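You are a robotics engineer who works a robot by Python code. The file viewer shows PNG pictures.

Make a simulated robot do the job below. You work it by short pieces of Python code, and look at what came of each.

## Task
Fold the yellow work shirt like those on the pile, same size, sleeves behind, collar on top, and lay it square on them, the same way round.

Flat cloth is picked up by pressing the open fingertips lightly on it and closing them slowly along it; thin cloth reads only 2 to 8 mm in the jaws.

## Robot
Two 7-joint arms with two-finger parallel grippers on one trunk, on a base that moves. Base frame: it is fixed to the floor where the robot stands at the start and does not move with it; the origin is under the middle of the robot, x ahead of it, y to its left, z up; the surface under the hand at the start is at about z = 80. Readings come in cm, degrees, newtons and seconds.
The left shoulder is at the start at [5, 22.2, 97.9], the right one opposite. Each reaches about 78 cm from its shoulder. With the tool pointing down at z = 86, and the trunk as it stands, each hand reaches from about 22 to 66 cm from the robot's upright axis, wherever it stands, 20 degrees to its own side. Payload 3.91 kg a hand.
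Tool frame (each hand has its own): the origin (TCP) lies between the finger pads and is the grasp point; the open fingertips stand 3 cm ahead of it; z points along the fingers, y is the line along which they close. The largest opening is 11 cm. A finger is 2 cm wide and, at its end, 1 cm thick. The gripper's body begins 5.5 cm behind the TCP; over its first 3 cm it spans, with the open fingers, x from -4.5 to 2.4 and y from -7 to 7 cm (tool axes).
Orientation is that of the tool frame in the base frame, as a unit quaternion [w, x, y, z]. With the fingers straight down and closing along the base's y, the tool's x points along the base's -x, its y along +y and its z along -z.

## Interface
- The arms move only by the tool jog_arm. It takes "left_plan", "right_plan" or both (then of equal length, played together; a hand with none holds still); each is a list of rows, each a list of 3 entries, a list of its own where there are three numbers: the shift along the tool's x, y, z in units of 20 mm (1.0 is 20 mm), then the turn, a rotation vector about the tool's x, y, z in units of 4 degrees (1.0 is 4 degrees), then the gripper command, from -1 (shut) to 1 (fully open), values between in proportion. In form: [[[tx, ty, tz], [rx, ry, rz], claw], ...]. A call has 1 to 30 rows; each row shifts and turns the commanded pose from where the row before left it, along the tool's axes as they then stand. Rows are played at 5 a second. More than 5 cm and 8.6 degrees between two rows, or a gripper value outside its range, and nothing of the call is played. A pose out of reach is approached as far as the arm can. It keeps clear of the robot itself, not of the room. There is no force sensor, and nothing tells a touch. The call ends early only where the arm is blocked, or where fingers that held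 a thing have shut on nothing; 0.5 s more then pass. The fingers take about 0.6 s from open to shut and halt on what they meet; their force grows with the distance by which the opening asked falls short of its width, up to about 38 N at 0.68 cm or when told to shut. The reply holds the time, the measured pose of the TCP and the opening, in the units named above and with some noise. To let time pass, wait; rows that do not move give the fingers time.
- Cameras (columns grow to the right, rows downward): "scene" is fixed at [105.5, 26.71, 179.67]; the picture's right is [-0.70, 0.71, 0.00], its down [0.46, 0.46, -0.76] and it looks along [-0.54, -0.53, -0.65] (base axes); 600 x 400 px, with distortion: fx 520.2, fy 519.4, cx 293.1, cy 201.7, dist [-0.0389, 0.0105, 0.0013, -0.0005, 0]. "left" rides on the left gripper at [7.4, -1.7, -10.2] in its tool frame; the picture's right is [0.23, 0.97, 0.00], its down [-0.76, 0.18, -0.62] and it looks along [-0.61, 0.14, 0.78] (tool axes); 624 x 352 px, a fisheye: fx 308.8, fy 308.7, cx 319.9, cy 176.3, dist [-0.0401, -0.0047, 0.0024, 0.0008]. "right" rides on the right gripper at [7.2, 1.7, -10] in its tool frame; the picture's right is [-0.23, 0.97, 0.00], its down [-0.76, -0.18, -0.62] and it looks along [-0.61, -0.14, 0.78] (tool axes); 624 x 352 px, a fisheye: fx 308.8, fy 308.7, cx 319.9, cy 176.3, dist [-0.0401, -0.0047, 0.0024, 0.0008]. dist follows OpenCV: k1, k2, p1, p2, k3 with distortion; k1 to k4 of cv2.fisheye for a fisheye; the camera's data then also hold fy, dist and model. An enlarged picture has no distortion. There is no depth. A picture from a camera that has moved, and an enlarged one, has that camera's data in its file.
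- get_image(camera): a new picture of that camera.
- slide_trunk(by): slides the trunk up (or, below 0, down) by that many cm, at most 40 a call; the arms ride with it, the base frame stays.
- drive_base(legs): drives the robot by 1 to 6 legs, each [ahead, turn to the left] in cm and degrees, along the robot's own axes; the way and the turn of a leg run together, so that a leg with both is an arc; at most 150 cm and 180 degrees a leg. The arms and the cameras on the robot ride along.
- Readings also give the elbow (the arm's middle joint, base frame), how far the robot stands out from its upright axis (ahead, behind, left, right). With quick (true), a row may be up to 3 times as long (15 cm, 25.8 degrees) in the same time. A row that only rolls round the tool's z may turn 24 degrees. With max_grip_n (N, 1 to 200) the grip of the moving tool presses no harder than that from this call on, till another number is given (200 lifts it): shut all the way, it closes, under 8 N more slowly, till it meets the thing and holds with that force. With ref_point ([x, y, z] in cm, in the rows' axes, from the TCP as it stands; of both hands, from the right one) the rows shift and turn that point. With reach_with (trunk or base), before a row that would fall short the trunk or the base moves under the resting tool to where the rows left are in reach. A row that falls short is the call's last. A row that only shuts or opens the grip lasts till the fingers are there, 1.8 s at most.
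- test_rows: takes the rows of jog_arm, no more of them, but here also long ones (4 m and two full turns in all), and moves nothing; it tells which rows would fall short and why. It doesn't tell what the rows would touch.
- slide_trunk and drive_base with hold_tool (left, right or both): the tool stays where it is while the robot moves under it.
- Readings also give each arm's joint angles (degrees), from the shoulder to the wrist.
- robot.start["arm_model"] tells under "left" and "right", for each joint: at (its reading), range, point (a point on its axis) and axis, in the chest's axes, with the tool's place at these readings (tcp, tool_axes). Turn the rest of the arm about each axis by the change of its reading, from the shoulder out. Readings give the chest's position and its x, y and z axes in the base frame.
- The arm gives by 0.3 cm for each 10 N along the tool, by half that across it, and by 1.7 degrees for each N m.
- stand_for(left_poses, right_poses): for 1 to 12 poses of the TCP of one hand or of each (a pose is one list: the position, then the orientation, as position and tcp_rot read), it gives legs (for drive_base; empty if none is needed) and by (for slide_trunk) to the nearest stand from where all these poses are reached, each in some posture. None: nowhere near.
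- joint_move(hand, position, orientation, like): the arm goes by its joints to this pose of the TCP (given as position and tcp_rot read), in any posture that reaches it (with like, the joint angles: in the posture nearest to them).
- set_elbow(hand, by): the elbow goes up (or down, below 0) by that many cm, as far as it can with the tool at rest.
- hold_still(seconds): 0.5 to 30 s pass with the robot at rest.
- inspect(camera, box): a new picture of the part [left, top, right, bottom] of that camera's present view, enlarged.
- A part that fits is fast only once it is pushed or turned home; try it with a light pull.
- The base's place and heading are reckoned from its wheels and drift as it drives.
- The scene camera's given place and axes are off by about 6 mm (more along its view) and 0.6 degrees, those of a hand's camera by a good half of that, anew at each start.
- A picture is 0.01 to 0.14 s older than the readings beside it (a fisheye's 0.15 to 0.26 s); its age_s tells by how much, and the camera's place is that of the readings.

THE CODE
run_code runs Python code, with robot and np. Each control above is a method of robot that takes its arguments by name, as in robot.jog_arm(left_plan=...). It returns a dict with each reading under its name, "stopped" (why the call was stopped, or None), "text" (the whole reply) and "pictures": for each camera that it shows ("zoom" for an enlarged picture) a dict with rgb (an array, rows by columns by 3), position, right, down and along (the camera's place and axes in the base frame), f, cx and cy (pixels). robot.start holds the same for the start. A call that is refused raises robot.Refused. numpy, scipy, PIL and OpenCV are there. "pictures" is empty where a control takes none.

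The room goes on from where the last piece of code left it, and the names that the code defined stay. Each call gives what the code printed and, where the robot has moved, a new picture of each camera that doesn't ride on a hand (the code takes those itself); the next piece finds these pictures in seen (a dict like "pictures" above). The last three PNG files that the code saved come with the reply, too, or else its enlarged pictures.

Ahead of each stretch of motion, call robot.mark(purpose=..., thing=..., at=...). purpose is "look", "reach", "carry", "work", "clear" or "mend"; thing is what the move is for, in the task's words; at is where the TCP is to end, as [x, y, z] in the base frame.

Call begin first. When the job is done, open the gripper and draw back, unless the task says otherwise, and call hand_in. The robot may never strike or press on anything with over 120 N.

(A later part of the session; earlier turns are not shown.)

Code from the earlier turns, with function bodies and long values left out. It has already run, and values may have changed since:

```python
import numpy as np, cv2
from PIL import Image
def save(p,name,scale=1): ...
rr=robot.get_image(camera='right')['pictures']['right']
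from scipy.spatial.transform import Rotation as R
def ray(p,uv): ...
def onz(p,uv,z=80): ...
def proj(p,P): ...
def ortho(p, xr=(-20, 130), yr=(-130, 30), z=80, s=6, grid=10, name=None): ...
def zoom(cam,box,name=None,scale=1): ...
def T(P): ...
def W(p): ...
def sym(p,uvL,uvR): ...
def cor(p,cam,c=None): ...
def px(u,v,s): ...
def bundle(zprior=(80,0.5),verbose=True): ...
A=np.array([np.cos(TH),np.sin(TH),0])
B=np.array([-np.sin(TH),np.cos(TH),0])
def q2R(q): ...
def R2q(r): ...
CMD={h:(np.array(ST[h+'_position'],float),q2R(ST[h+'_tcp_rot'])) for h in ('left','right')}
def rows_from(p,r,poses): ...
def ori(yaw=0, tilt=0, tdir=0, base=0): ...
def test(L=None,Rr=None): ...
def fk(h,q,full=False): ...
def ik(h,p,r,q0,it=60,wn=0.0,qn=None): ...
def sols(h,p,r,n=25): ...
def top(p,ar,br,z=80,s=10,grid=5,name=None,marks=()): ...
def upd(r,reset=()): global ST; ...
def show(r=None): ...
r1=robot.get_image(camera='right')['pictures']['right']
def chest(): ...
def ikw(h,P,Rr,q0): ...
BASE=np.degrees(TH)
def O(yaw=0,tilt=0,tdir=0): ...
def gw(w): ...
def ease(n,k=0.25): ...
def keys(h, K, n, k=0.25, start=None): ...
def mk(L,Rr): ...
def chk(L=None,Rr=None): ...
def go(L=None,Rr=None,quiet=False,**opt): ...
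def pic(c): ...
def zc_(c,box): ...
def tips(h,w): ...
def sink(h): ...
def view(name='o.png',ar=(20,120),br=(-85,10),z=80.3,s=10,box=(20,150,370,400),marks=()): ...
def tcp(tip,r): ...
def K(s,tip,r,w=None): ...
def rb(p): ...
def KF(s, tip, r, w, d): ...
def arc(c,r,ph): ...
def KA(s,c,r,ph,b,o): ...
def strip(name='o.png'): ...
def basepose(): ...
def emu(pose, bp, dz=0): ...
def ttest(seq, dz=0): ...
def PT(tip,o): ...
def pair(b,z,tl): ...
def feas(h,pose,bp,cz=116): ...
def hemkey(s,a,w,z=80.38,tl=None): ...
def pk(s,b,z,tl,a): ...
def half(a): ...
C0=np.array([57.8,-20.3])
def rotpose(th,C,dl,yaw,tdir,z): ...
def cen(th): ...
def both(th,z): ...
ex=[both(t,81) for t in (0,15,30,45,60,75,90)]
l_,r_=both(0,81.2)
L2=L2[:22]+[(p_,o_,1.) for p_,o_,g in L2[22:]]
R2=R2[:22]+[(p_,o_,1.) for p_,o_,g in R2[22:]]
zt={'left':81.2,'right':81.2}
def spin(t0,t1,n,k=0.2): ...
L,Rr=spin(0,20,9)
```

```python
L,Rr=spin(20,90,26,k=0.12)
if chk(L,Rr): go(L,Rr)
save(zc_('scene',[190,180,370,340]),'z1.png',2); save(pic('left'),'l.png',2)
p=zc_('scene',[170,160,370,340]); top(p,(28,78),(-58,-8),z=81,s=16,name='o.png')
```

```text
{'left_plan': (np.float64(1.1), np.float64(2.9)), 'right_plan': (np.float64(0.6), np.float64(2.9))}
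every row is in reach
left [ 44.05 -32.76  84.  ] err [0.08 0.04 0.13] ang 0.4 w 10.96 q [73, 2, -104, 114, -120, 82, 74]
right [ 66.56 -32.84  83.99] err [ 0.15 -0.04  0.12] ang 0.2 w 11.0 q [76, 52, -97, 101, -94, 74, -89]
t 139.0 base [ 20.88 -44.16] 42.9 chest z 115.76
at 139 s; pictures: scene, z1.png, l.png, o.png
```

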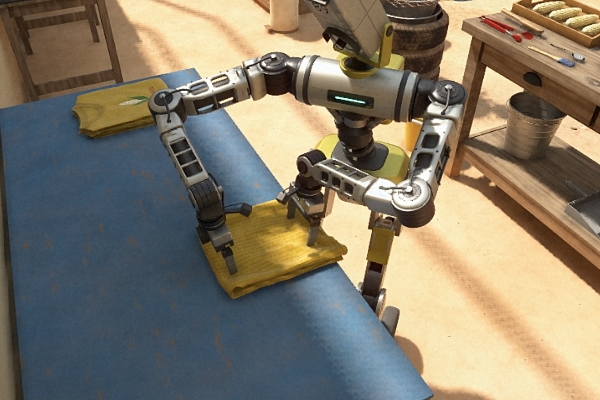

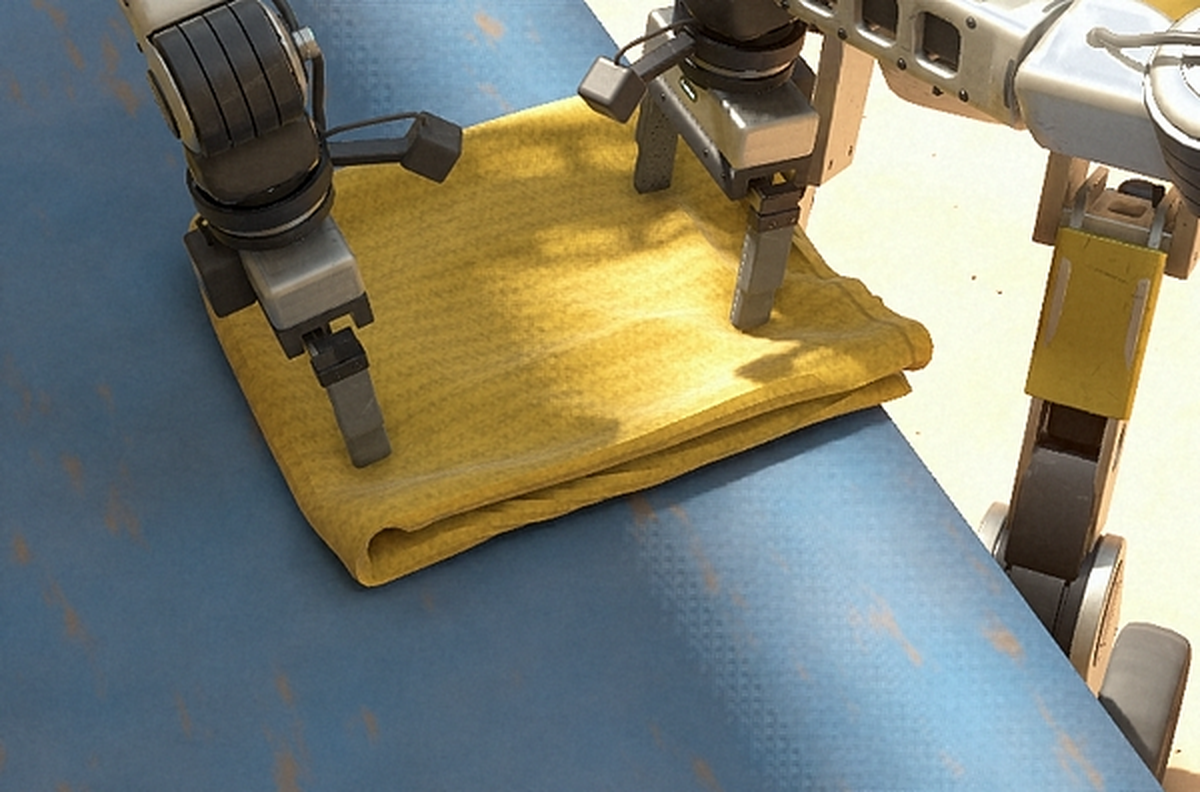

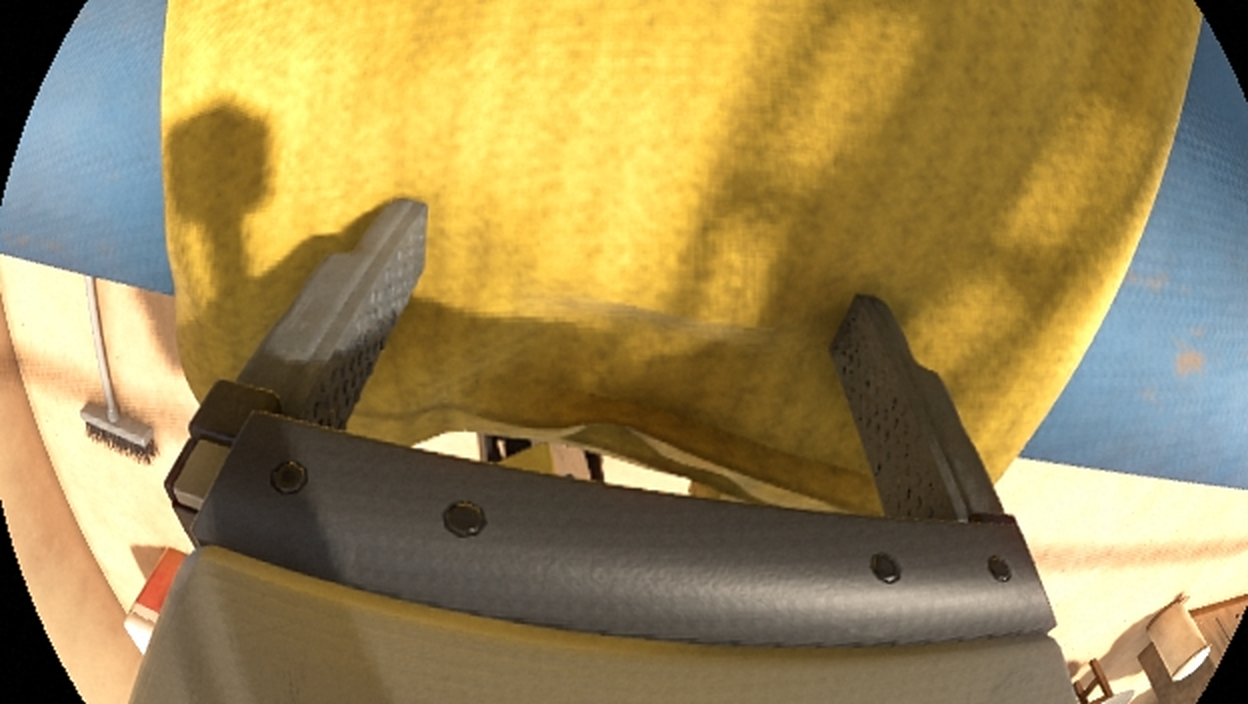

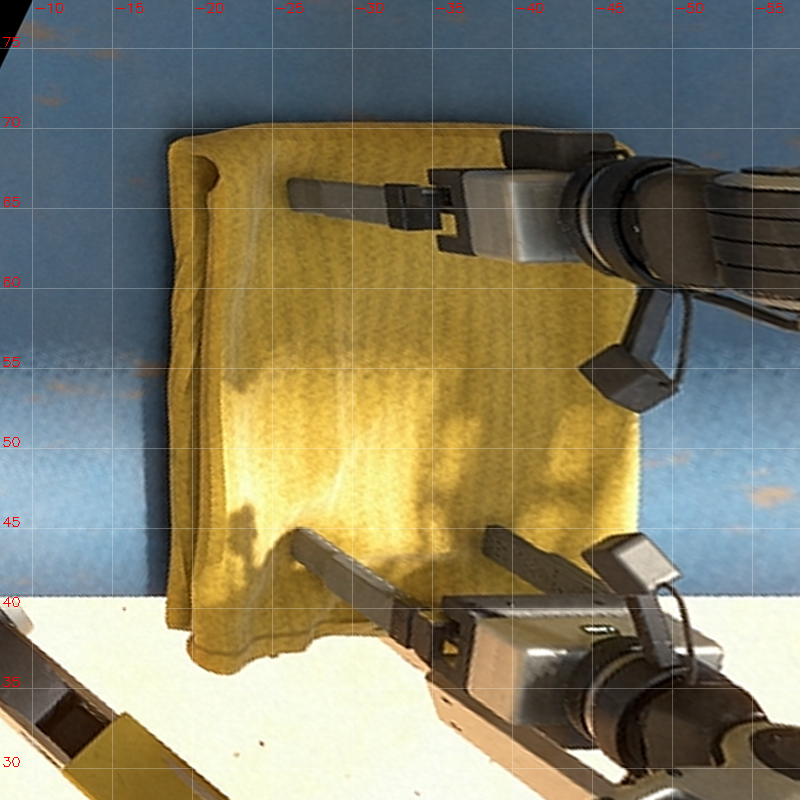

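```python
def OG(h,pitch,splay=9):
    o=O(90,splay,-90) if h=='left' else O(-90,splay,90)
    return R.from_rotvec(-B*np.radians(pitch))*o
HS=10.3
def gp(a,bc,z,pitch): return PT((a,bc+HS,z),OG('left',pitch)),PT((a,bc-HS,z),OG('right',pitch))
print('leg foot',T(onz(cor(r1,'right'),[px(416,95,2),px(423,108,2)],0)),T(onz(cor(rr,'right'),[px(162,30,2),px(165,45,2)],0)))
def best(h,pose,bp,cz=116):
    Rz=R.from_euler('z',-(bp[2]+BASE),degrees=True); p=Rz.apply(pose[0]-W([bp[0],bp[1],cz])); s=sols(h,p,Rz*pose[1],12)
    return [(round(m),q.round().astype(int).tolist()) for m,q,e in s if q[5]>0][:2]
for bp in [(2,-44,0),(-4,-44,0),(0,-38,8)]:
    for a in (33,39.7):
        l_,r_=gp(a,-32.7,80.7,80); print(bp,a,best('left',l_,bp),best('right',r_,bp))
for bp in [(31,-109.5,-3)]:
    for a,z,pt in ((58,119,40),(72,103,15),(84.7,86,-15)):
        l_,r_=gp(a,-118.9,z,pt); print(bp,a,best('left',l_,bp),best('right',r_,bp))
```

```text
leg foot [[  42.3  -137.12    0.  ]
 [  46.06 -136.65    0.  ]] [[  42.48 -137.6    -0.  ]
 [  46.61 -136.9    -0.  ]]
(2, -44, 0) 33 [(15, [-51, 19, -6, 122, 38, 13, 64]), (15, [-51, 16, -3, 122, 21, 11, 79])] [(17, [28, 18, -111, 108, 121, 98, 11]), (16, [-42, -7, -35, 108, 54, 22, 14])]
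(2, -44, 0) 39.7 [(26, [-38, 13, -3, 118, -6, 1, 107]), (24, [-38, 12, -2, 118, -48, 2, 148])] [(5, [-35, -18, -25, 105, 52, 10, 13]), (3, [-36, -20, -24, 105, 40, 8, 23])]
(-4, -44, 0) 33 [(6, [60, 51, -141, 118, 121, 90, 44]), (2, [-40, 7, 1, 119, -73, 6, 170])] [(15, [-31, -8, -33, 105, 76, 21, -4]), (8, [-36, -15, -27, 105, 57, 12, 9])]
(-4, -44, 0) 39.7 [(32, [29, 59, -91, 112, 117, 60, 33]), (32, [-8, 50, -44, 112, 110, 39, 21])] [(42, [19, 19, -78, 99, 121, 66, 3]), (31, [-4, 8, -51, 99, 107, 43, -10])]
(0, -38, 8) 33 [(25, [-40, 6, -14, 119, -54, 2, 141]), (6, [-41, 0, -10, 119, -83, 8, 166])] [(28, [-23, 26, -53, 116, 93, 56, 4]), (17, [-47, -6, -21, 116, 47, 17, 28])]
(0, -38, 8) 39.7 [(31, [19, 45, -80, 113, 117, 56, 16]), (31, [21, 45, -84, 113, 117, 57, 17])] []
(31, -109.5, -3) 58 [(11, [133, 21, -68, 133, -75, 98, 26]), (11, [137, 22, -71, 133, -74, 95, 25])] []
(31, -109.5, -3) 72 [(29, [106, 29, -91, 115, -89, 81, -1]), (27, [98, 28, -83, 115, -94, 88, -1])] [(23, [116, 56, -103, 121, -82, 75, -31]), (11, [70, 49, -48, 120, -98, 104, -31])]
(31, -109.5, -3) 84.7 [(26, [81, 3, -93, 38, -77, 88, -53]), (26, [83, 3, -99, 38, -70, 86, -53])] [(11, [69, 14, -55, 41, -112, 104, -70])]
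at 139 s; pictures: none, as the robot has not moved
```

```python
bnow=basepose()
def lifted(dz,da=-1.5): return [(CMD[h][0]+da*A+[0,0,dz],CMD[h][1]) for h in ('left','right')]
for bp in [(-2,-44,0),(2,-44,0),(-2,-36,0)]:
  for pt in (55,68):
    seq=[(bnow,*lifted(0)),(bnow,*lifted(7)),(bp,*gp(33,-32.7,86,pt*0.6)),(bp,*gp(32,-32.7,80,pt)),(bp,*gp(39.7,-32.7,80.7,pt)),(bp,*gp(44,-32.7,92,pt-15)),(bp,*gp(48,-32.7,106,35)),(bp,*gp(44,-36,119,35))]
    print(bp,pt,ttest(seq))
```

```text
(-2, -44, 0) 55 left hand would fall short: row 3, 4, 5, 6 (row 3: joint 4 at its end (1 is at the shoulder); short by 12.4 cm and 23.0 degrees; another posture of the arm reaches the last pose; with reach_with the robot looks for a place from which the rows are in reach)
(-2, -44, 0) 68 left hand would fall short: row 3, 4, 5, 6 (row 3: joint 4 at its end (1 is at the shoulder); short by 14.1 cm and 29.0 degrees; another posture of the arm reaches the last pose; with reach_with the robot looks for a place from which the rows are in reach)
right hand would fall short: row 4, 5 (row 4: joint 3, 5 at its end (1 is at the shoulder); short by 1.3 cm and 5.0 degrees; another posture of the arm reaches the last pose; with reach_with the robot looks for a place from which the rows are in reach)
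(2, -44, 0) 55 left hand would fall short: row 3, 4, 5, 6, 7 (row 3: joint 4 at its end (1 is at the shoulder); short by 15.3 cm and 30.0 degrees; another posture of the arm reaches the last pose; with reach_with the robot looks for a place from which the rows are in reach)
right hand would fall short: row 4, 6 (row 4: the arm would meet the robot's body; short by 1.5 cm and 5.0 degrees; another posture of the arm reaches the last pose; with reach_with the robot looks for a place from which the rows are in reach)
(2, -44, 0) 68 left hand would fall short: row 3, 4, 5, 6, 7, 8 (row 3: joint 4 at its end (1 is at the shoulder); short by 15.8 cm and 34.0 degrees; another posture of the arm reaches the last pose; with reach_with the robot looks for a place from which the rows are in reach)
right hand would fall short: row 4, 5, 6, 7, 8 (row 4: the arm would meet the robot's body; short by 4.3 cm and 16.0 degrees; another posture of the arm reaches the last pose; with reach_with the robot looks for a place from which the rows are in reach)
(-2, -36, 0) 55 left hand would fall short: row 4, 5, 6 (row 4: joint 4, 5 at its end (1 is at the shoulder); short by 5.9 cm and 19.0 degrees; another posture of the arm reaches the last pose; with reach_with the robot looks for a place from which the rows are in reach)
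right hand would fall short: row 4, 5, 6 (row 4: joint 3, 5 at its end (1 is at the shoulder); short by 3.4 cm and 10.0 degrees; another posture of the arm reaches the last pose; with reach_with the robot looks for a place from which the rows are in reach)
(-2, -36, 0) 68 left hand would fall short: row 3, 4, 5, 6 (row 3: joint 4 at its end (1 is at the shoulder); short by 4.7 cm and 13.0 degrees; another posture of the arm reaches the last pose; with reach_with the robot looks for a place from which the rows are in reach)
right hand would fall short: row 4, 5, 6 (row 4: joint 3, 5 at its end (1 is at the shoulder); short by 5.5 cm and 21.0 degrees; another posture of the arm reaches the last pose; with reach_with the robot looks for a place from which the rows are in reach)
at 139 s; pictures: scene
```

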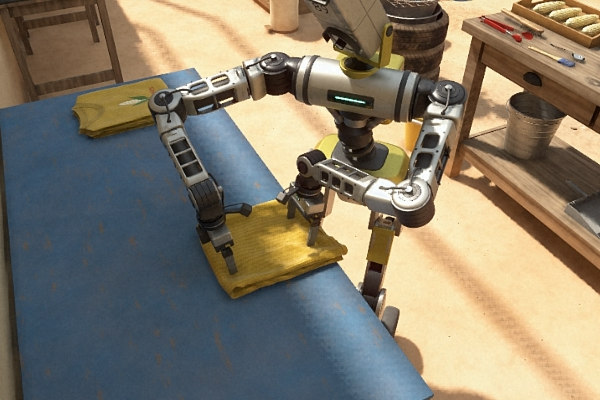

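```python
for bp in [(-12,-44,0),(-17,-44,0),(-22,-44,0)]:
  for pt in (52,62):
    seq=[(bnow,*lifted(0)),(bnow,*lifted(7)),(bp,*gp(28,-35,87,pt*0.5)),(bp,*gp(32,-32.7,80,pt)),(bp,*gp(39.7,-32.7,80.7,pt)),(bp,*gp(44,-32.7,92,pt-10)),(bp,*gp(44,-32.7,106,40)),(bp,*gp(40,-36,119,35))]
    print(bp,pt,ttest(seq))
```

```text
(-12, -44, 0) 52 left hand would fall short: row 4, 5 (row 4: joint 5 at its end (1 is at the shoulder); short by 3.9 cm and 12.0 degrees; another posture of the arm reaches the last pose; with reach_with the robot looks for a place from which the rows are in reach)
(-12, -44, 0) 62 left hand would fall short: row 4, 5, 6 (row 4: joint 5 at its end (1 is at the shoulder); short by 6.2 cm and 22.0 degrees; another posture of the arm reaches the last pose; with reach_with the robot looks for a place from which the rows are in reach)
right hand would fall short: row 4, 5 (row 4: joint 3, 5 at its end (1 is at the shoulder); short by 0.7 cm and 3.0 degrees; another posture of the arm reaches the last pose; with reach_with the robot looks for a place from which the rows are in reach)
(-17, -44, 0) 52 left hand would fall short: row 4 (row 4: joint 5 at its end (1 is at the shoulder); short by 2.7 cm and 9.0 degrees; another posture of the arm reaches the last pose; with reach_with the robot looks for a place from which the rows are in reach)
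(-17, -44, 0) 62 left hand would fall short: row 4, 5 (row 4: joint 5 at its end (1 is at the shoulder); short by 5.2 cm and 18.0 degrees; another posture of the arm reaches the last pose; with reach_with the robot looks for a place from which the rows are in reach)
right hand would fall short: row 4, 5 (row 4: joint 3, 5 at its end (1 is at the shoulder); short by 0.9 cm and 3.0 degrees; another posture of the arm reaches the last pose; with reach_with the robot looks for a place from which the rows are in reach)
(-22, -44, 0) 52 left hand would fall short: row 4 (row 4: joint 5 at its end (1 is at the shoulder); short by 1.6 cm and 5.0 degrees; another posture of the arm reaches the last pose; with reach_with the robot looks for a place from which the rows are in reach)
(-22, -44, 0) 62 left hand would fall short: row 4, 5 (row 4: joint 5 at its end (1 is at the shoulder); short by 4.2 cm and 15.0 degrees; another posture of the arm reaches the last pose; with reach_with the robot looks for a place from which the rows are in reach)
right hand would fall short: row 4, 5 (row 4: joint 3, 5 at its end (1 is at the shoulder); short by 0.9 cm and 3.0 degrees; another posture of the arm reaches the last pose; with reach_with the robot looks for a place from which the rows are in reach)
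at 139 s; pictures: scene
```

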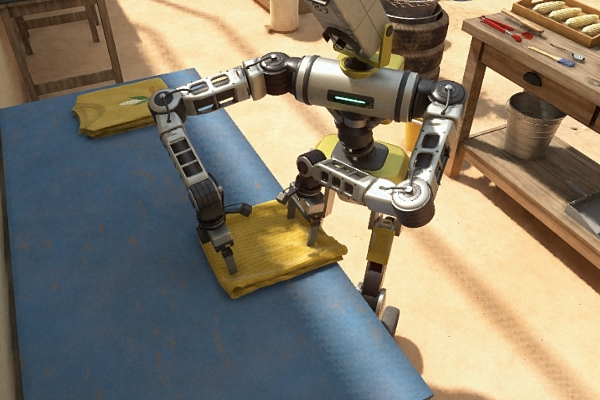

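```python
def gp(a,bc,z,pitch,sp=9): return PT((a,bc+HS,z),OG('left',pitch,sp)),PT((a,bc-HS,z),OG('right',pitch,sp))
for bp,pt,sp,dz in [((-16,-44,0),55,20,0),((-16,-44,0),60,25,0),((-10,-44,0),55,22,0),((-12,-44,0),60,15,-12),((-12,-44,0),65,20,-12)]:
    seq=[(bnow,*lifted(0)),(bnow,*lifted(7)),(bp,*gp(30,-35,87,pt*0.5,sp)),(bp,*gp(33.5,-32.7,80,pt-6,sp)),(bp,*gp(39.5,-32.7,80.7,pt,sp)),(bp,*gp(44,-32.7,92,pt-10,sp)),(bp,*gp(44,-32.7,106+dz,40,sp)),(bp,*gp(40,-36,119+dz,35,sp))]
    L=[emu(l_,b_,dz*(i>1)) for i,(b_,l_,r_) in enumerate(seq)]; Rr=[emu(r_,b_,dz*(i>1)) for i,(b_,l_,r_) in enumerate(seq)]
    print(bp,pt,sp,dz,robot.test_rows(**mk(L,Rr))['text'])
for bp,pt,sp in [((31,-109.5,-3),-15,20),((31,-109.5,0),-20,20),((31,-109.5,0),-24,20)]:
    seq=[(bnow,*lifted(7)),(bp,*gp(70,-114,105,20,sp)),(bp,*gp(60,-118.9,119,25,sp)),(bp,*gp(72,-118.9,103,10,sp)),(bp,*gp(84.7,-118.9,86,pt,sp))]
    print(bp,pt,sp,ttest(seq))
```

```text
(-16, -44, 0) 55 20 0 right hand would fall short: row 4, 5, 6 (row 4: joint 5 at its end (1 is at the shoulder); short by 2.1 cm and 5.0 degrees; another posture of the arm reaches the last pose; with reach_with the robot looks for a place from which the rows are in reach)
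(-16, -44, 0) 60 25 0 right hand would fall short: row 4, 5, 6 (row 4: joint 5 at its end (1 is at the shoulder); short by 3.5 cm and 10.0 degrees; another posture of the arm reaches the last pose; with reach_with the robot looks for a place from which the rows are in reach)
(-10, -44, 0) 55 22 0 right hand would fall short: row 4, 5, 6 (row 4: joint 5 at its end (1 is at the shoulder); short by 3.6 cm and 9.0 degrees; another posture of the arm reaches the last pose; with reach_with the robot looks for a place from which the rows are in reach)
(-12, -44, 0) 60 15 -12 every row is in reach
(-12, -44, 0) 65 20 -12 left hand would fall short: row 4 (row 4: joint 5 at its end (1 is at the shoulder); short by 1.5 cm and 5.0 degrees; another posture of the arm reaches the last pose; with reach_with the robot looks for a place from which the rows are in reach)
right hand would fall short: row 4, 5, 6 (row 4: joint 5 at its end (1 is at the shoulder); short by 1.8 cm and 5.0 degrees; another posture of the arm reaches the last pose; with reach_with the robot looks for a place from which the rows are in reach)
(31, -109.5, -3) -15 20 every row is in reach
(31, -109.5, 0) -20 20 every row is in reach
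(31, -109.5, 0) -24 20 left hand would fall short: row 5 (row 5: the arm is stretched; short by 0.9 cm and 1.0 degrees; the last pose is in reach with the trunk moved by -10.0 cm; with reach_with the robot looks for a place from which the rows are in reach)
at 139 s; pictures: scene
```

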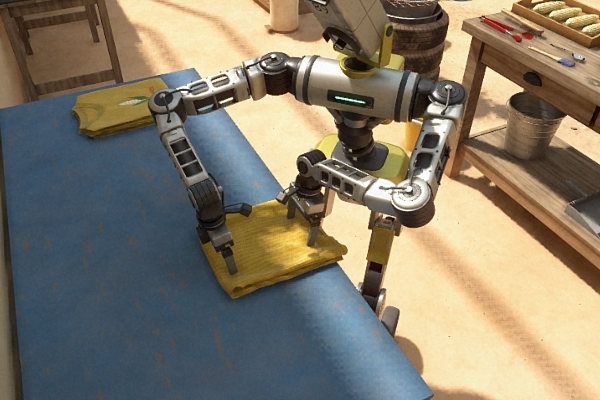

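```python
L=keys('left',[(1,T(CMD['left'][0])+[-1.5,0,0],None,None)],4,k=0); Rr=keys('right',[(1,T(CMD['right'][0])+[-1.5,0,0],None,None)],4,k=0)
go(L,Rr,quiet=True)
robot.mark(purpose='clear',thing='folded yellow work shirt',at=(CMD['left'][0]+[0,0,7]).tolist())
L=keys('left',[(1,T(CMD['left'][0])+[0,0,7],None,10)],5); Rr=keys('right',[(1,T(CMD['right'][0])+[0,0,7],None,10)],5)
if chk(L,Rr): go(L,Rr)
robot.mark(purpose='reach',thing='overhanging end of the folded yellow work shirt',at=W([37,-22,82]).tolist())
r=robot.drive_base(legs=[[0,-42.9],[-33,0]]); upd(r,('left','right')); show()
r=robot.slide_trunk(by=-13); upd(r,('left','right')); show()
p=zc_('scene',[170,160,370,340]); top(p,(28,78),(-58,-8),z=81,s=16,name='o.png'); save(p,'z1.png',2); save(pic('right'),'r.png',2)
```

```text
{'left_plan': (np.float64(1.7), np.float64(0.0)), 'right_plan': (np.float64(1.7), np.float64(0.0))}
every row is in reach
left [ 42.42 -32.78  90.82] err [-0.05  0.02 -0.05] ang 0.3 w 10.08 q [78, 2, -96, 122, -111, 89, 77]
right [ 64.9  -32.83  90.89] err [-0.01 -0.03  0.02] ang 0.3 w 9.99 q [83, 55, -92, 108, -89, 82, -84]
t 142.0 base [ 20.88 -44.16] 42.9 chest z 115.75
left [ 12.15 -50.59  90.87] err [0. 0. 0.] ang 0.0 w 10.08 q [78, 2, -96, 122, -111, 89, 77]
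right [ 28.72 -65.75  90.85] err [0. 0. 0.] ang 0.0 w 9.99 q [82, 55, -92, 108, -89, 82, -84]
t 146.3 base [-11.21 -44.71] 0.1 chest z 115.75
left [ 12.11 -50.57  77.91] err [0. 0. 0.] ang 0.0 w 10.08 q [78, 2, -96, 122, -111, 89, 77]
right [ 28.69 -65.75  77.91] err [0. 0. 0.] ang 0.0 w 9.99 q [83, 55, -92, 108, -89, 82, -84]
t 148.6 base [-11.26 -44.71] 0.1 chest z 102.81
at 149 s; pictures: scene, o.png, z1.png, r.png
```

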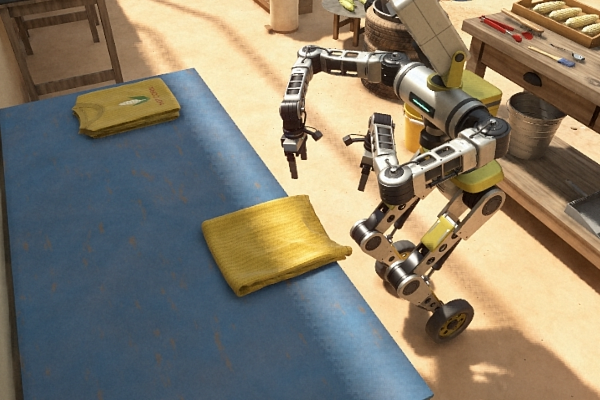

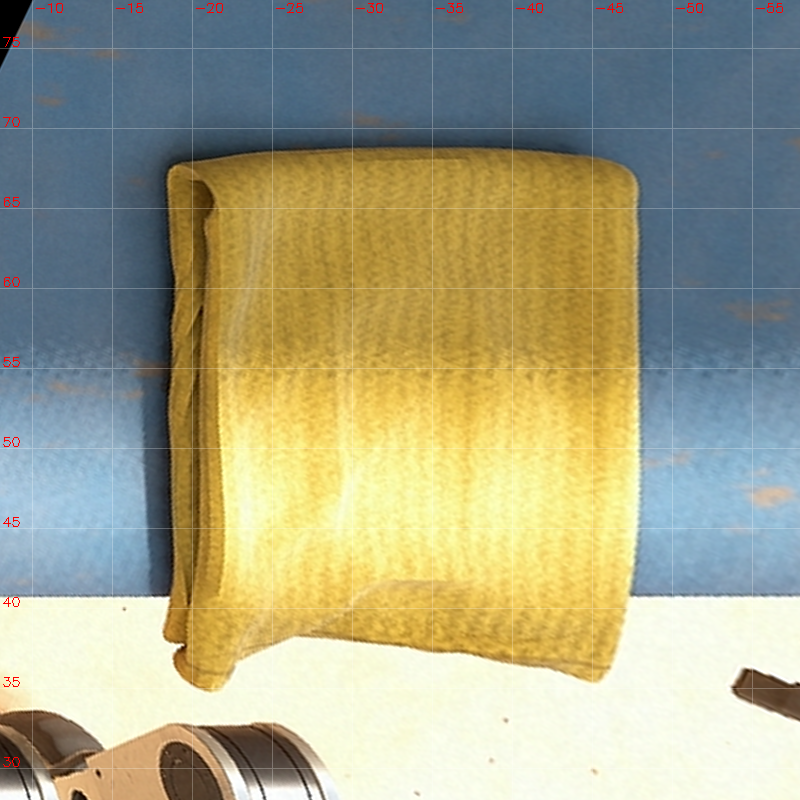

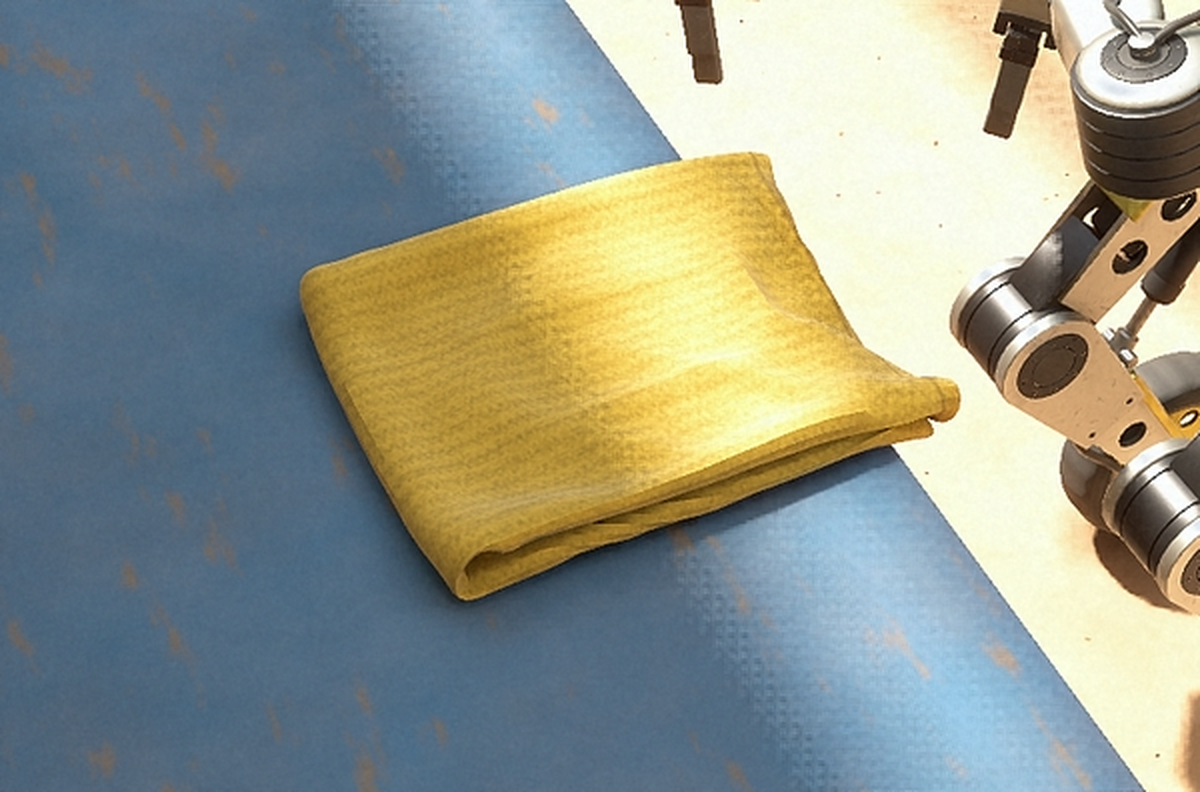

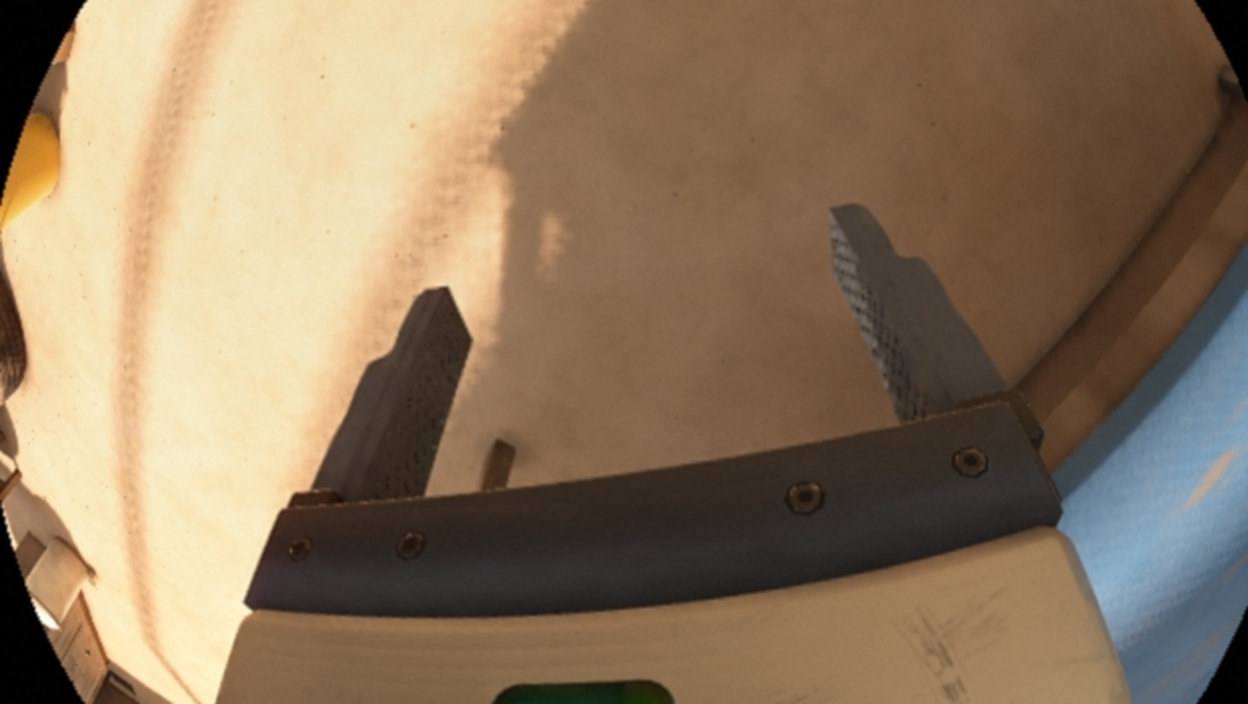

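```python
BC=-32.8; SP=15
robot.mark(purpose='reach',thing='overhanging end of the folded yellow work shirt',at=gp(39.5,BC,80.7,60,SP)[0][0].tolist())
l_,r_=gp(32,BC,80,53,SP); lm,rm=gp(24,-39,79,25,SP)
L=keys('left',[(0.55,T(lm[0])+[0,1,0],lm[1],10),(1,T(l_[0]),l_[1],10)],22,k=0.15); Rr=keys('right',[(0.55,T(rm[0])+[3,-4,0],rm[1],10),(1,T(r_[0]),r_[1],10)],22,k=0.15)
if chk(L,Rr):
    go(L,Rr); l5=pic('left'); r5=pic('right'); save(l5,'l.png',2); save(r5,'r.png',2); save(zc_('scene',[270,170,400,290]),'z1.png',2)
```

```text
{'left_plan': (np.float64(3.0), np.float64(5.1)), 'right_plan': (np.float64(1.3), np.float64(4.8))}
left hand would fall short: row 8, 9, 10, 13, 15 (row 8: joint 4 at its end (1 is at the shoulder); short by 1.2 cm and 3.0 degrees; another posture of the arm reaches the last pose; with reach_with the robot looks for a place from which the rows are in reach)
at 149 s; pictures: scene
```

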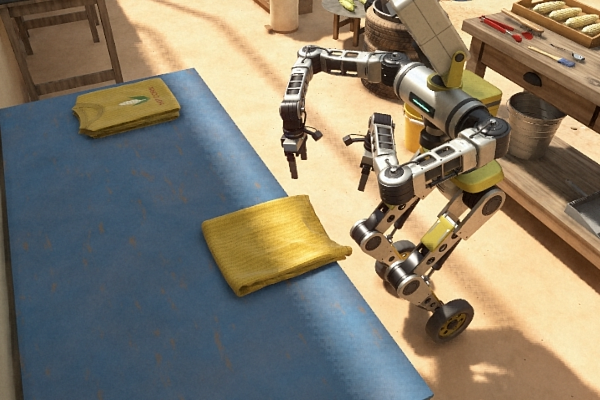

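```python
lm,rm=gp(28.5,-41,78.5,20,SP)
L=keys('left',[(0.5,T(lm[0]),lm[1],10),(1,T(l_[0]),l_[1],10)],22,k=0.15); Rr=keys('right',[(0.5,T(rm[0])+[1,-5,0],rm[1],10),(1,T(r_[0]),r_[1],10)],22,k=0.15)
if chk(L,Rr):
    go(L,Rr); l5=pic('left'); r5=pic('right'); save(l5,'l.png',2); save(r5,'r.png',2); save(zc_('scene',[270,170,400,290]),'z1.png',2)
```

```text
{'left_plan': (np.float64(3.3), np.float64(5.4)), 'right_plan': (np.float64(1.5), np.float64(5.1))}
every row is in reach
left [ 29.67 -21.79  81.71] err [-0.01 -0.07 -0.03] ang 0.1 w 10.08 q [71, 80, -97, 139, -164, 45, -7]
right [ 29.66 -43.84  81.67] err [-0.03  0.04 -0.07] ang 0.3 w 9.99 q [77, 24, -101, 127, -164, 84, 14]
t 153.4 base [-11.26 -44.71] 0.1 chest z 102.82
at 153 s; pictures: scene, l.png, r.png, z1.png
```

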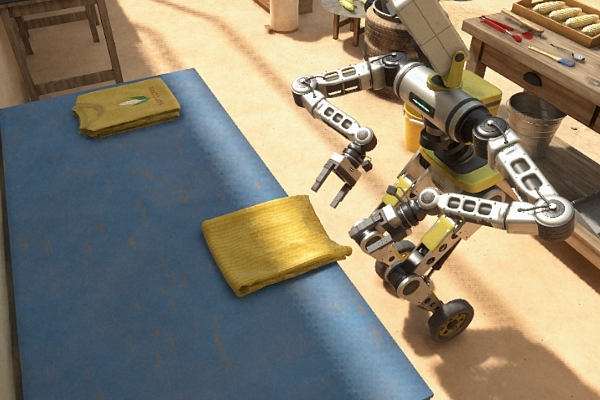

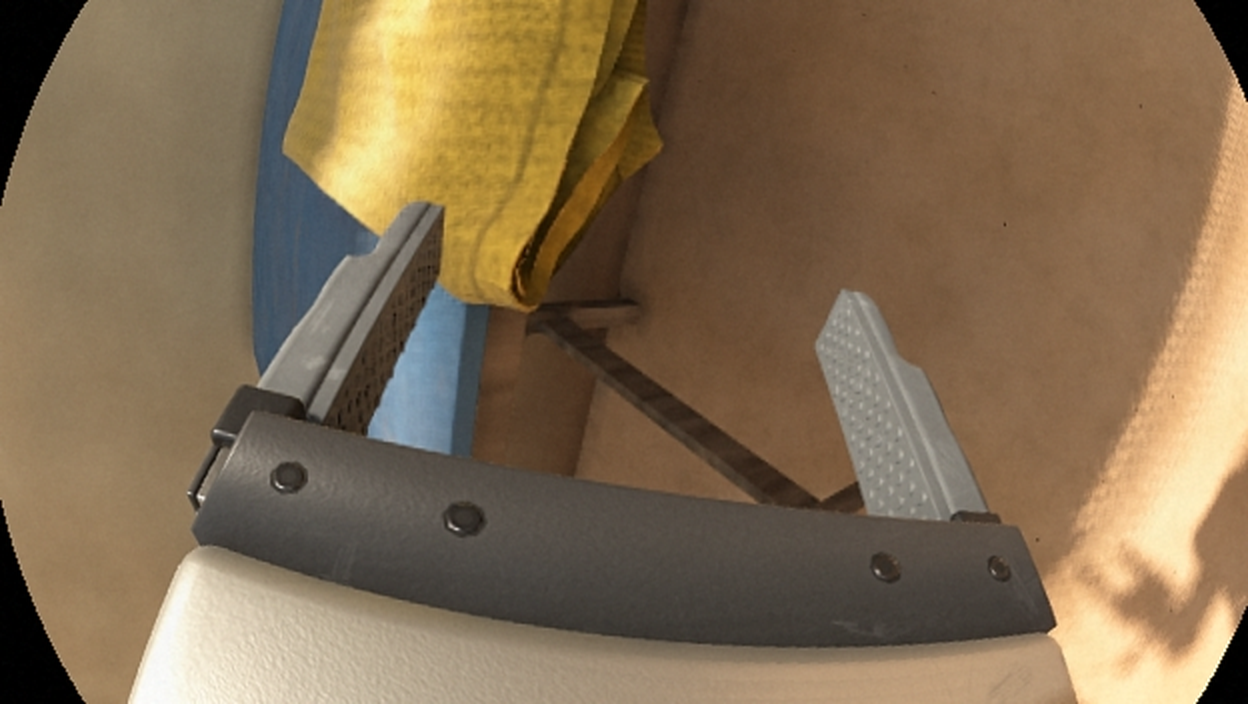

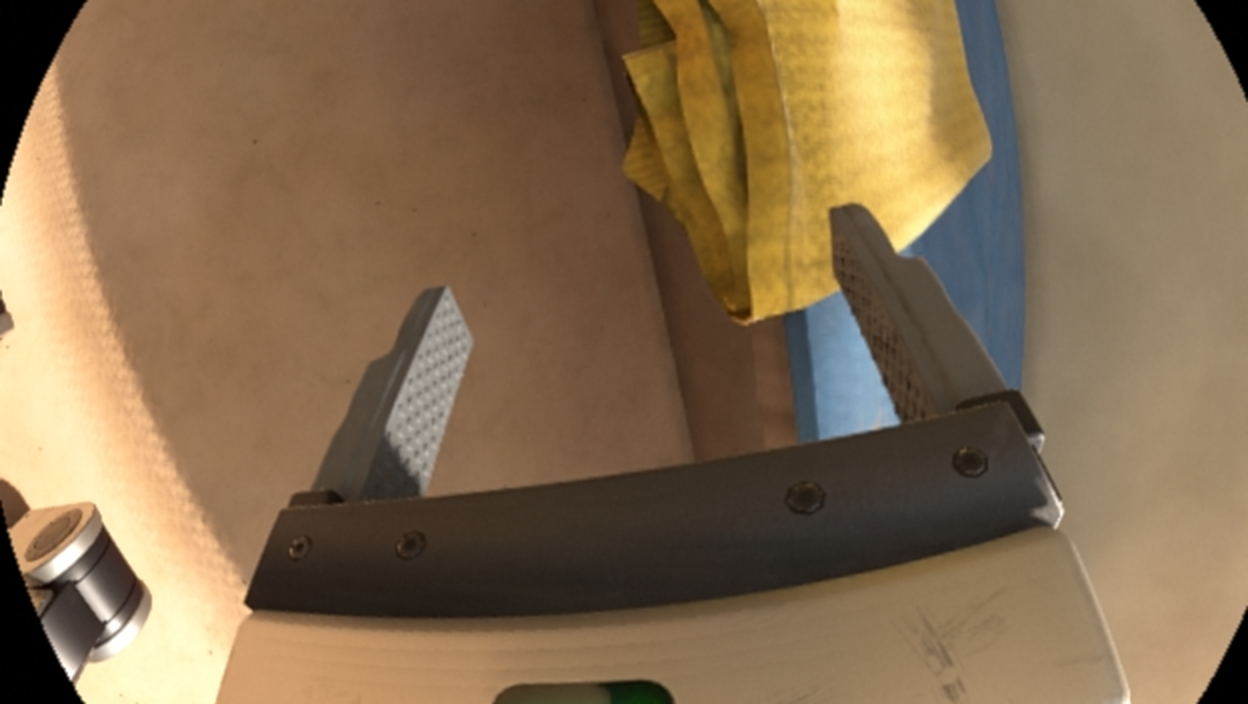

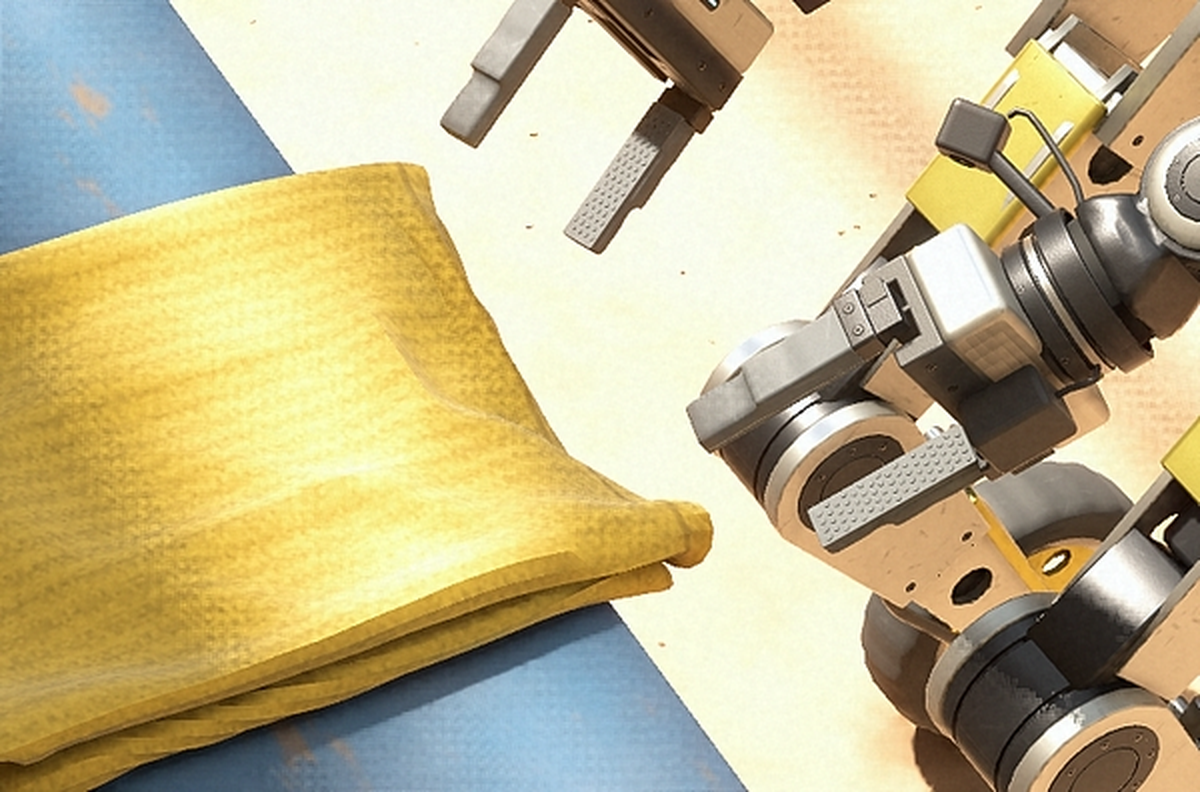

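```python
def onb(p,uv,b):
    d=T(ray(p,uv)); o=T(p['position']); return o+d*((b-o[1])/d[:,1:2])
def tri(obs):
    M=np.zeros((3,3)); v=np.zeros(3)
    for p,uv in obs:
        d=ray(p,[uv])[0]; Pm=np.eye(3)-np.outer(d,d); M+=Pm; v+=Pm@p['position']
    x=np.linalg.solve(M,v); return T(x),[round(float(np.linalg.norm(np.cross(x-p['position'],ray(p,[uv])[0]))),2) for p,uv in obs]
print('collar L',onb(l5,[px(662,147,2)],-25.2),'collar R',onb(r5,[px(622,172,2)],-40.4))
print('corner L',onb(l5,[px(530,311,2)],-19.6),'corner R',onb(r5,[px(745,323,2)],-46))
print('edge L',T(onz(l5,[px(468,308,2),px(452,452,2)],80)),'edge R',T(onz(r5,[px(804,310,2),px(817,440,2)],80)))
print('side at table L',T(onz(l5,[px(440,290,2),px(283,152,2)],82)),'R',T(onz(r5,[px(840,290,2),px(990,158,2)],82)))
zz=zc_('scene',[270,170,400,290]); im=cv2.resize(zz['rgb'],None,fx=2,fy=2,interpolation=cv2.INTER_CUBIC)
for h in ('left','right'):
    for t in tips(h,10): u,v=proj(zz,W(t))[0]*2+.5; cv2.circle(im,(int(round(u)),int(round(v))),2,(255,0,0),-1)
Image.fromarray(im).save('z1.png')
seq=[gp(35.5,BC,79.2,54,SP),gp(39.0,BC,79.6,57,SP),gp(39.4,BC,80.6,58,SP),gp(42,BC,88,50,SP)]
print(robot.test_rows(**mk([s[0]+(1,) for s in seq],[s[1]+(1,) for s in seq]))['text'])
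```

```text
collar L [[ 40.69 -25.2   71.96]] collar R [[ 33.4  -40.4   78.87]]
corner L [[ 37.04 -19.6   79.45]] corner R [[ 36.09 -46.    80.05]]
edge L [[ 40.34 -18.4   80.  ]
 [ 40.44 -11.91  80.  ]] edge R [[ 40.15 -47.21  80.  ]
 [ 40.   -52.94  80.  ]]
side at table L [[ 38.7  -19.83  82.  ]
 [ 77.04 -18.62  82.  ]] R [[ 39.31 -45.99  82.  ]
 [ 73.94 -46.91  82.  ]]
every row is in reach
at 153 s; pictures: scene, z1.png
```

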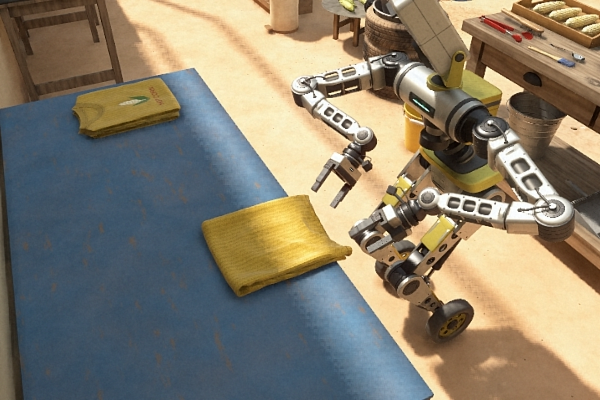

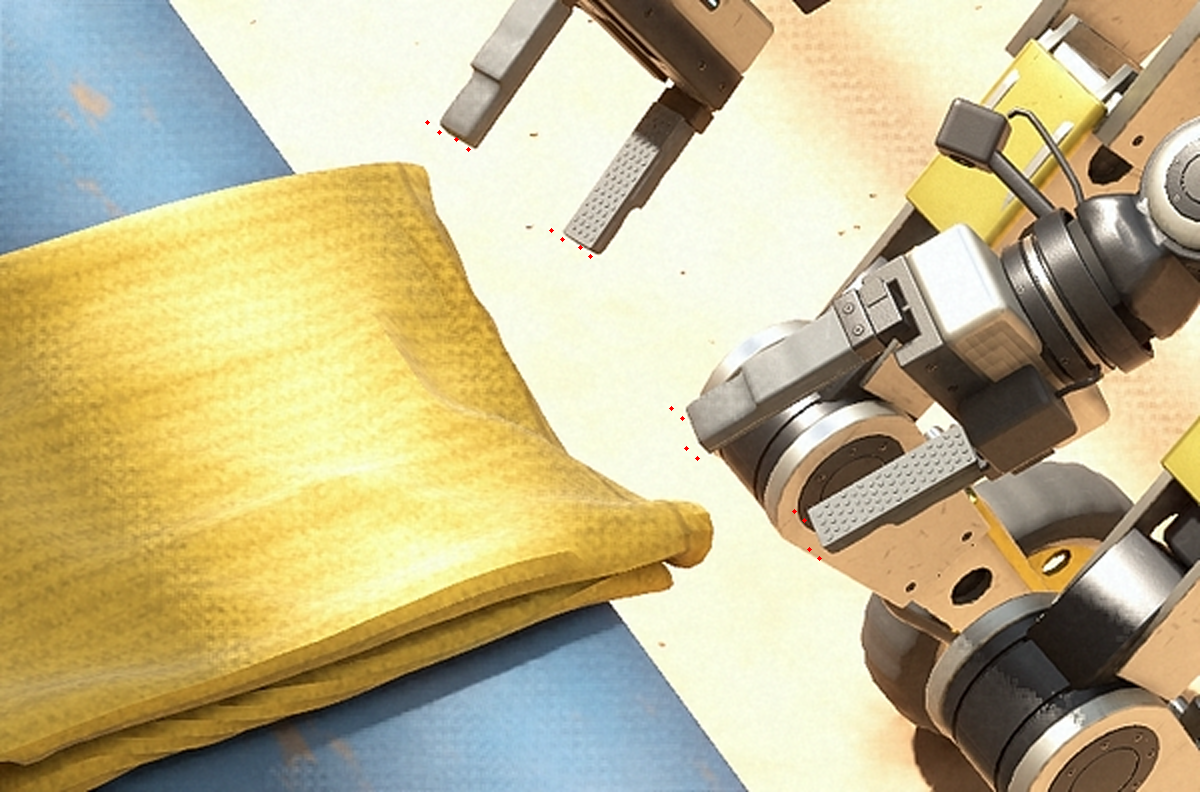

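```python
def oncirc(p,uv,Lr):
    d=T(ray(p,[uv]))[0]; o=T(p['position']); t=np.linspace(5,30,2501); P=o+t[:,None]*d
    e=np.hypot(P[:,0]-40.3,P[:,2]-80.2)-Lr; i=np.where(np.sign(e[1:])!=np.sign(e[:-1]))[0]
    return P[i] if len(i) else ('closest',P[np.argmin(e)],e.min()+Lr)
print(oncirc(l5,px(662,147,2),7),oncirc(r5,px(622,172,2),7),oncirc(l5,px(622,182,2),5.3),oncirc(r5,px(680,222,2),5.3))
low=(-0.545,0,-0.84)
def lowkey(s,h,a,z,pitch,w): return KF(s,(a,BC+(HS if h=='left' else -HS),z),OG(h,pitch,SP),w,low)
def appr(h): return keys(h,[lowkey(0.45,h,32.5,74.0,53,11),lowkey(1,h,39.0,74.3,53,11)],12,k=0.2)
L,Rr=appr('left'),appr('right')
if chk(L,Rr):
    go(L,Rr); l6=pic('left'); r6=pic('right'); save(l6,'l.png',2); save(r6,'r.png',2); save(zc_('scene',[270,170,400,290]),'z1.png',2)
```

```text
[[ 33.45 -25.77  78.75]
 [ 39.28 -25.31  73.28]] [[ 33.43 -40.4   78.84]
 [ 39.27 -41.19  73.28]] [[ 35.4  -24.37  78.17]
 [ 39.08 -23.75  75.04]] [[ 35.11 -42.36  79.08]
 [ 40.2  -43.67  74.9 ]]
{'left_plan': (np.float64(1.2), np.float64(0.0)), 'right_plan': (np.float64(1.2), np.float64(0.0))}
every row is in reach
left [ 39.97 -21.8   80.42] err [-0.02 -0.08 -0.02] ang 0.1 w 10.87 q [71, 66, -90, 116, -152, 38, -17]
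right [ 39.94 -43.83  80.32] err [-0.06  0.04 -0.12] ang 0.3 w 11.0 q [81, 23, -102, 107, -159, 64, 9]
t 156.2 base [-11.26 -44.71] 0.1 chest z 102.85
at 156 s; pictures: scene, l.png, r.png, z1.png
```

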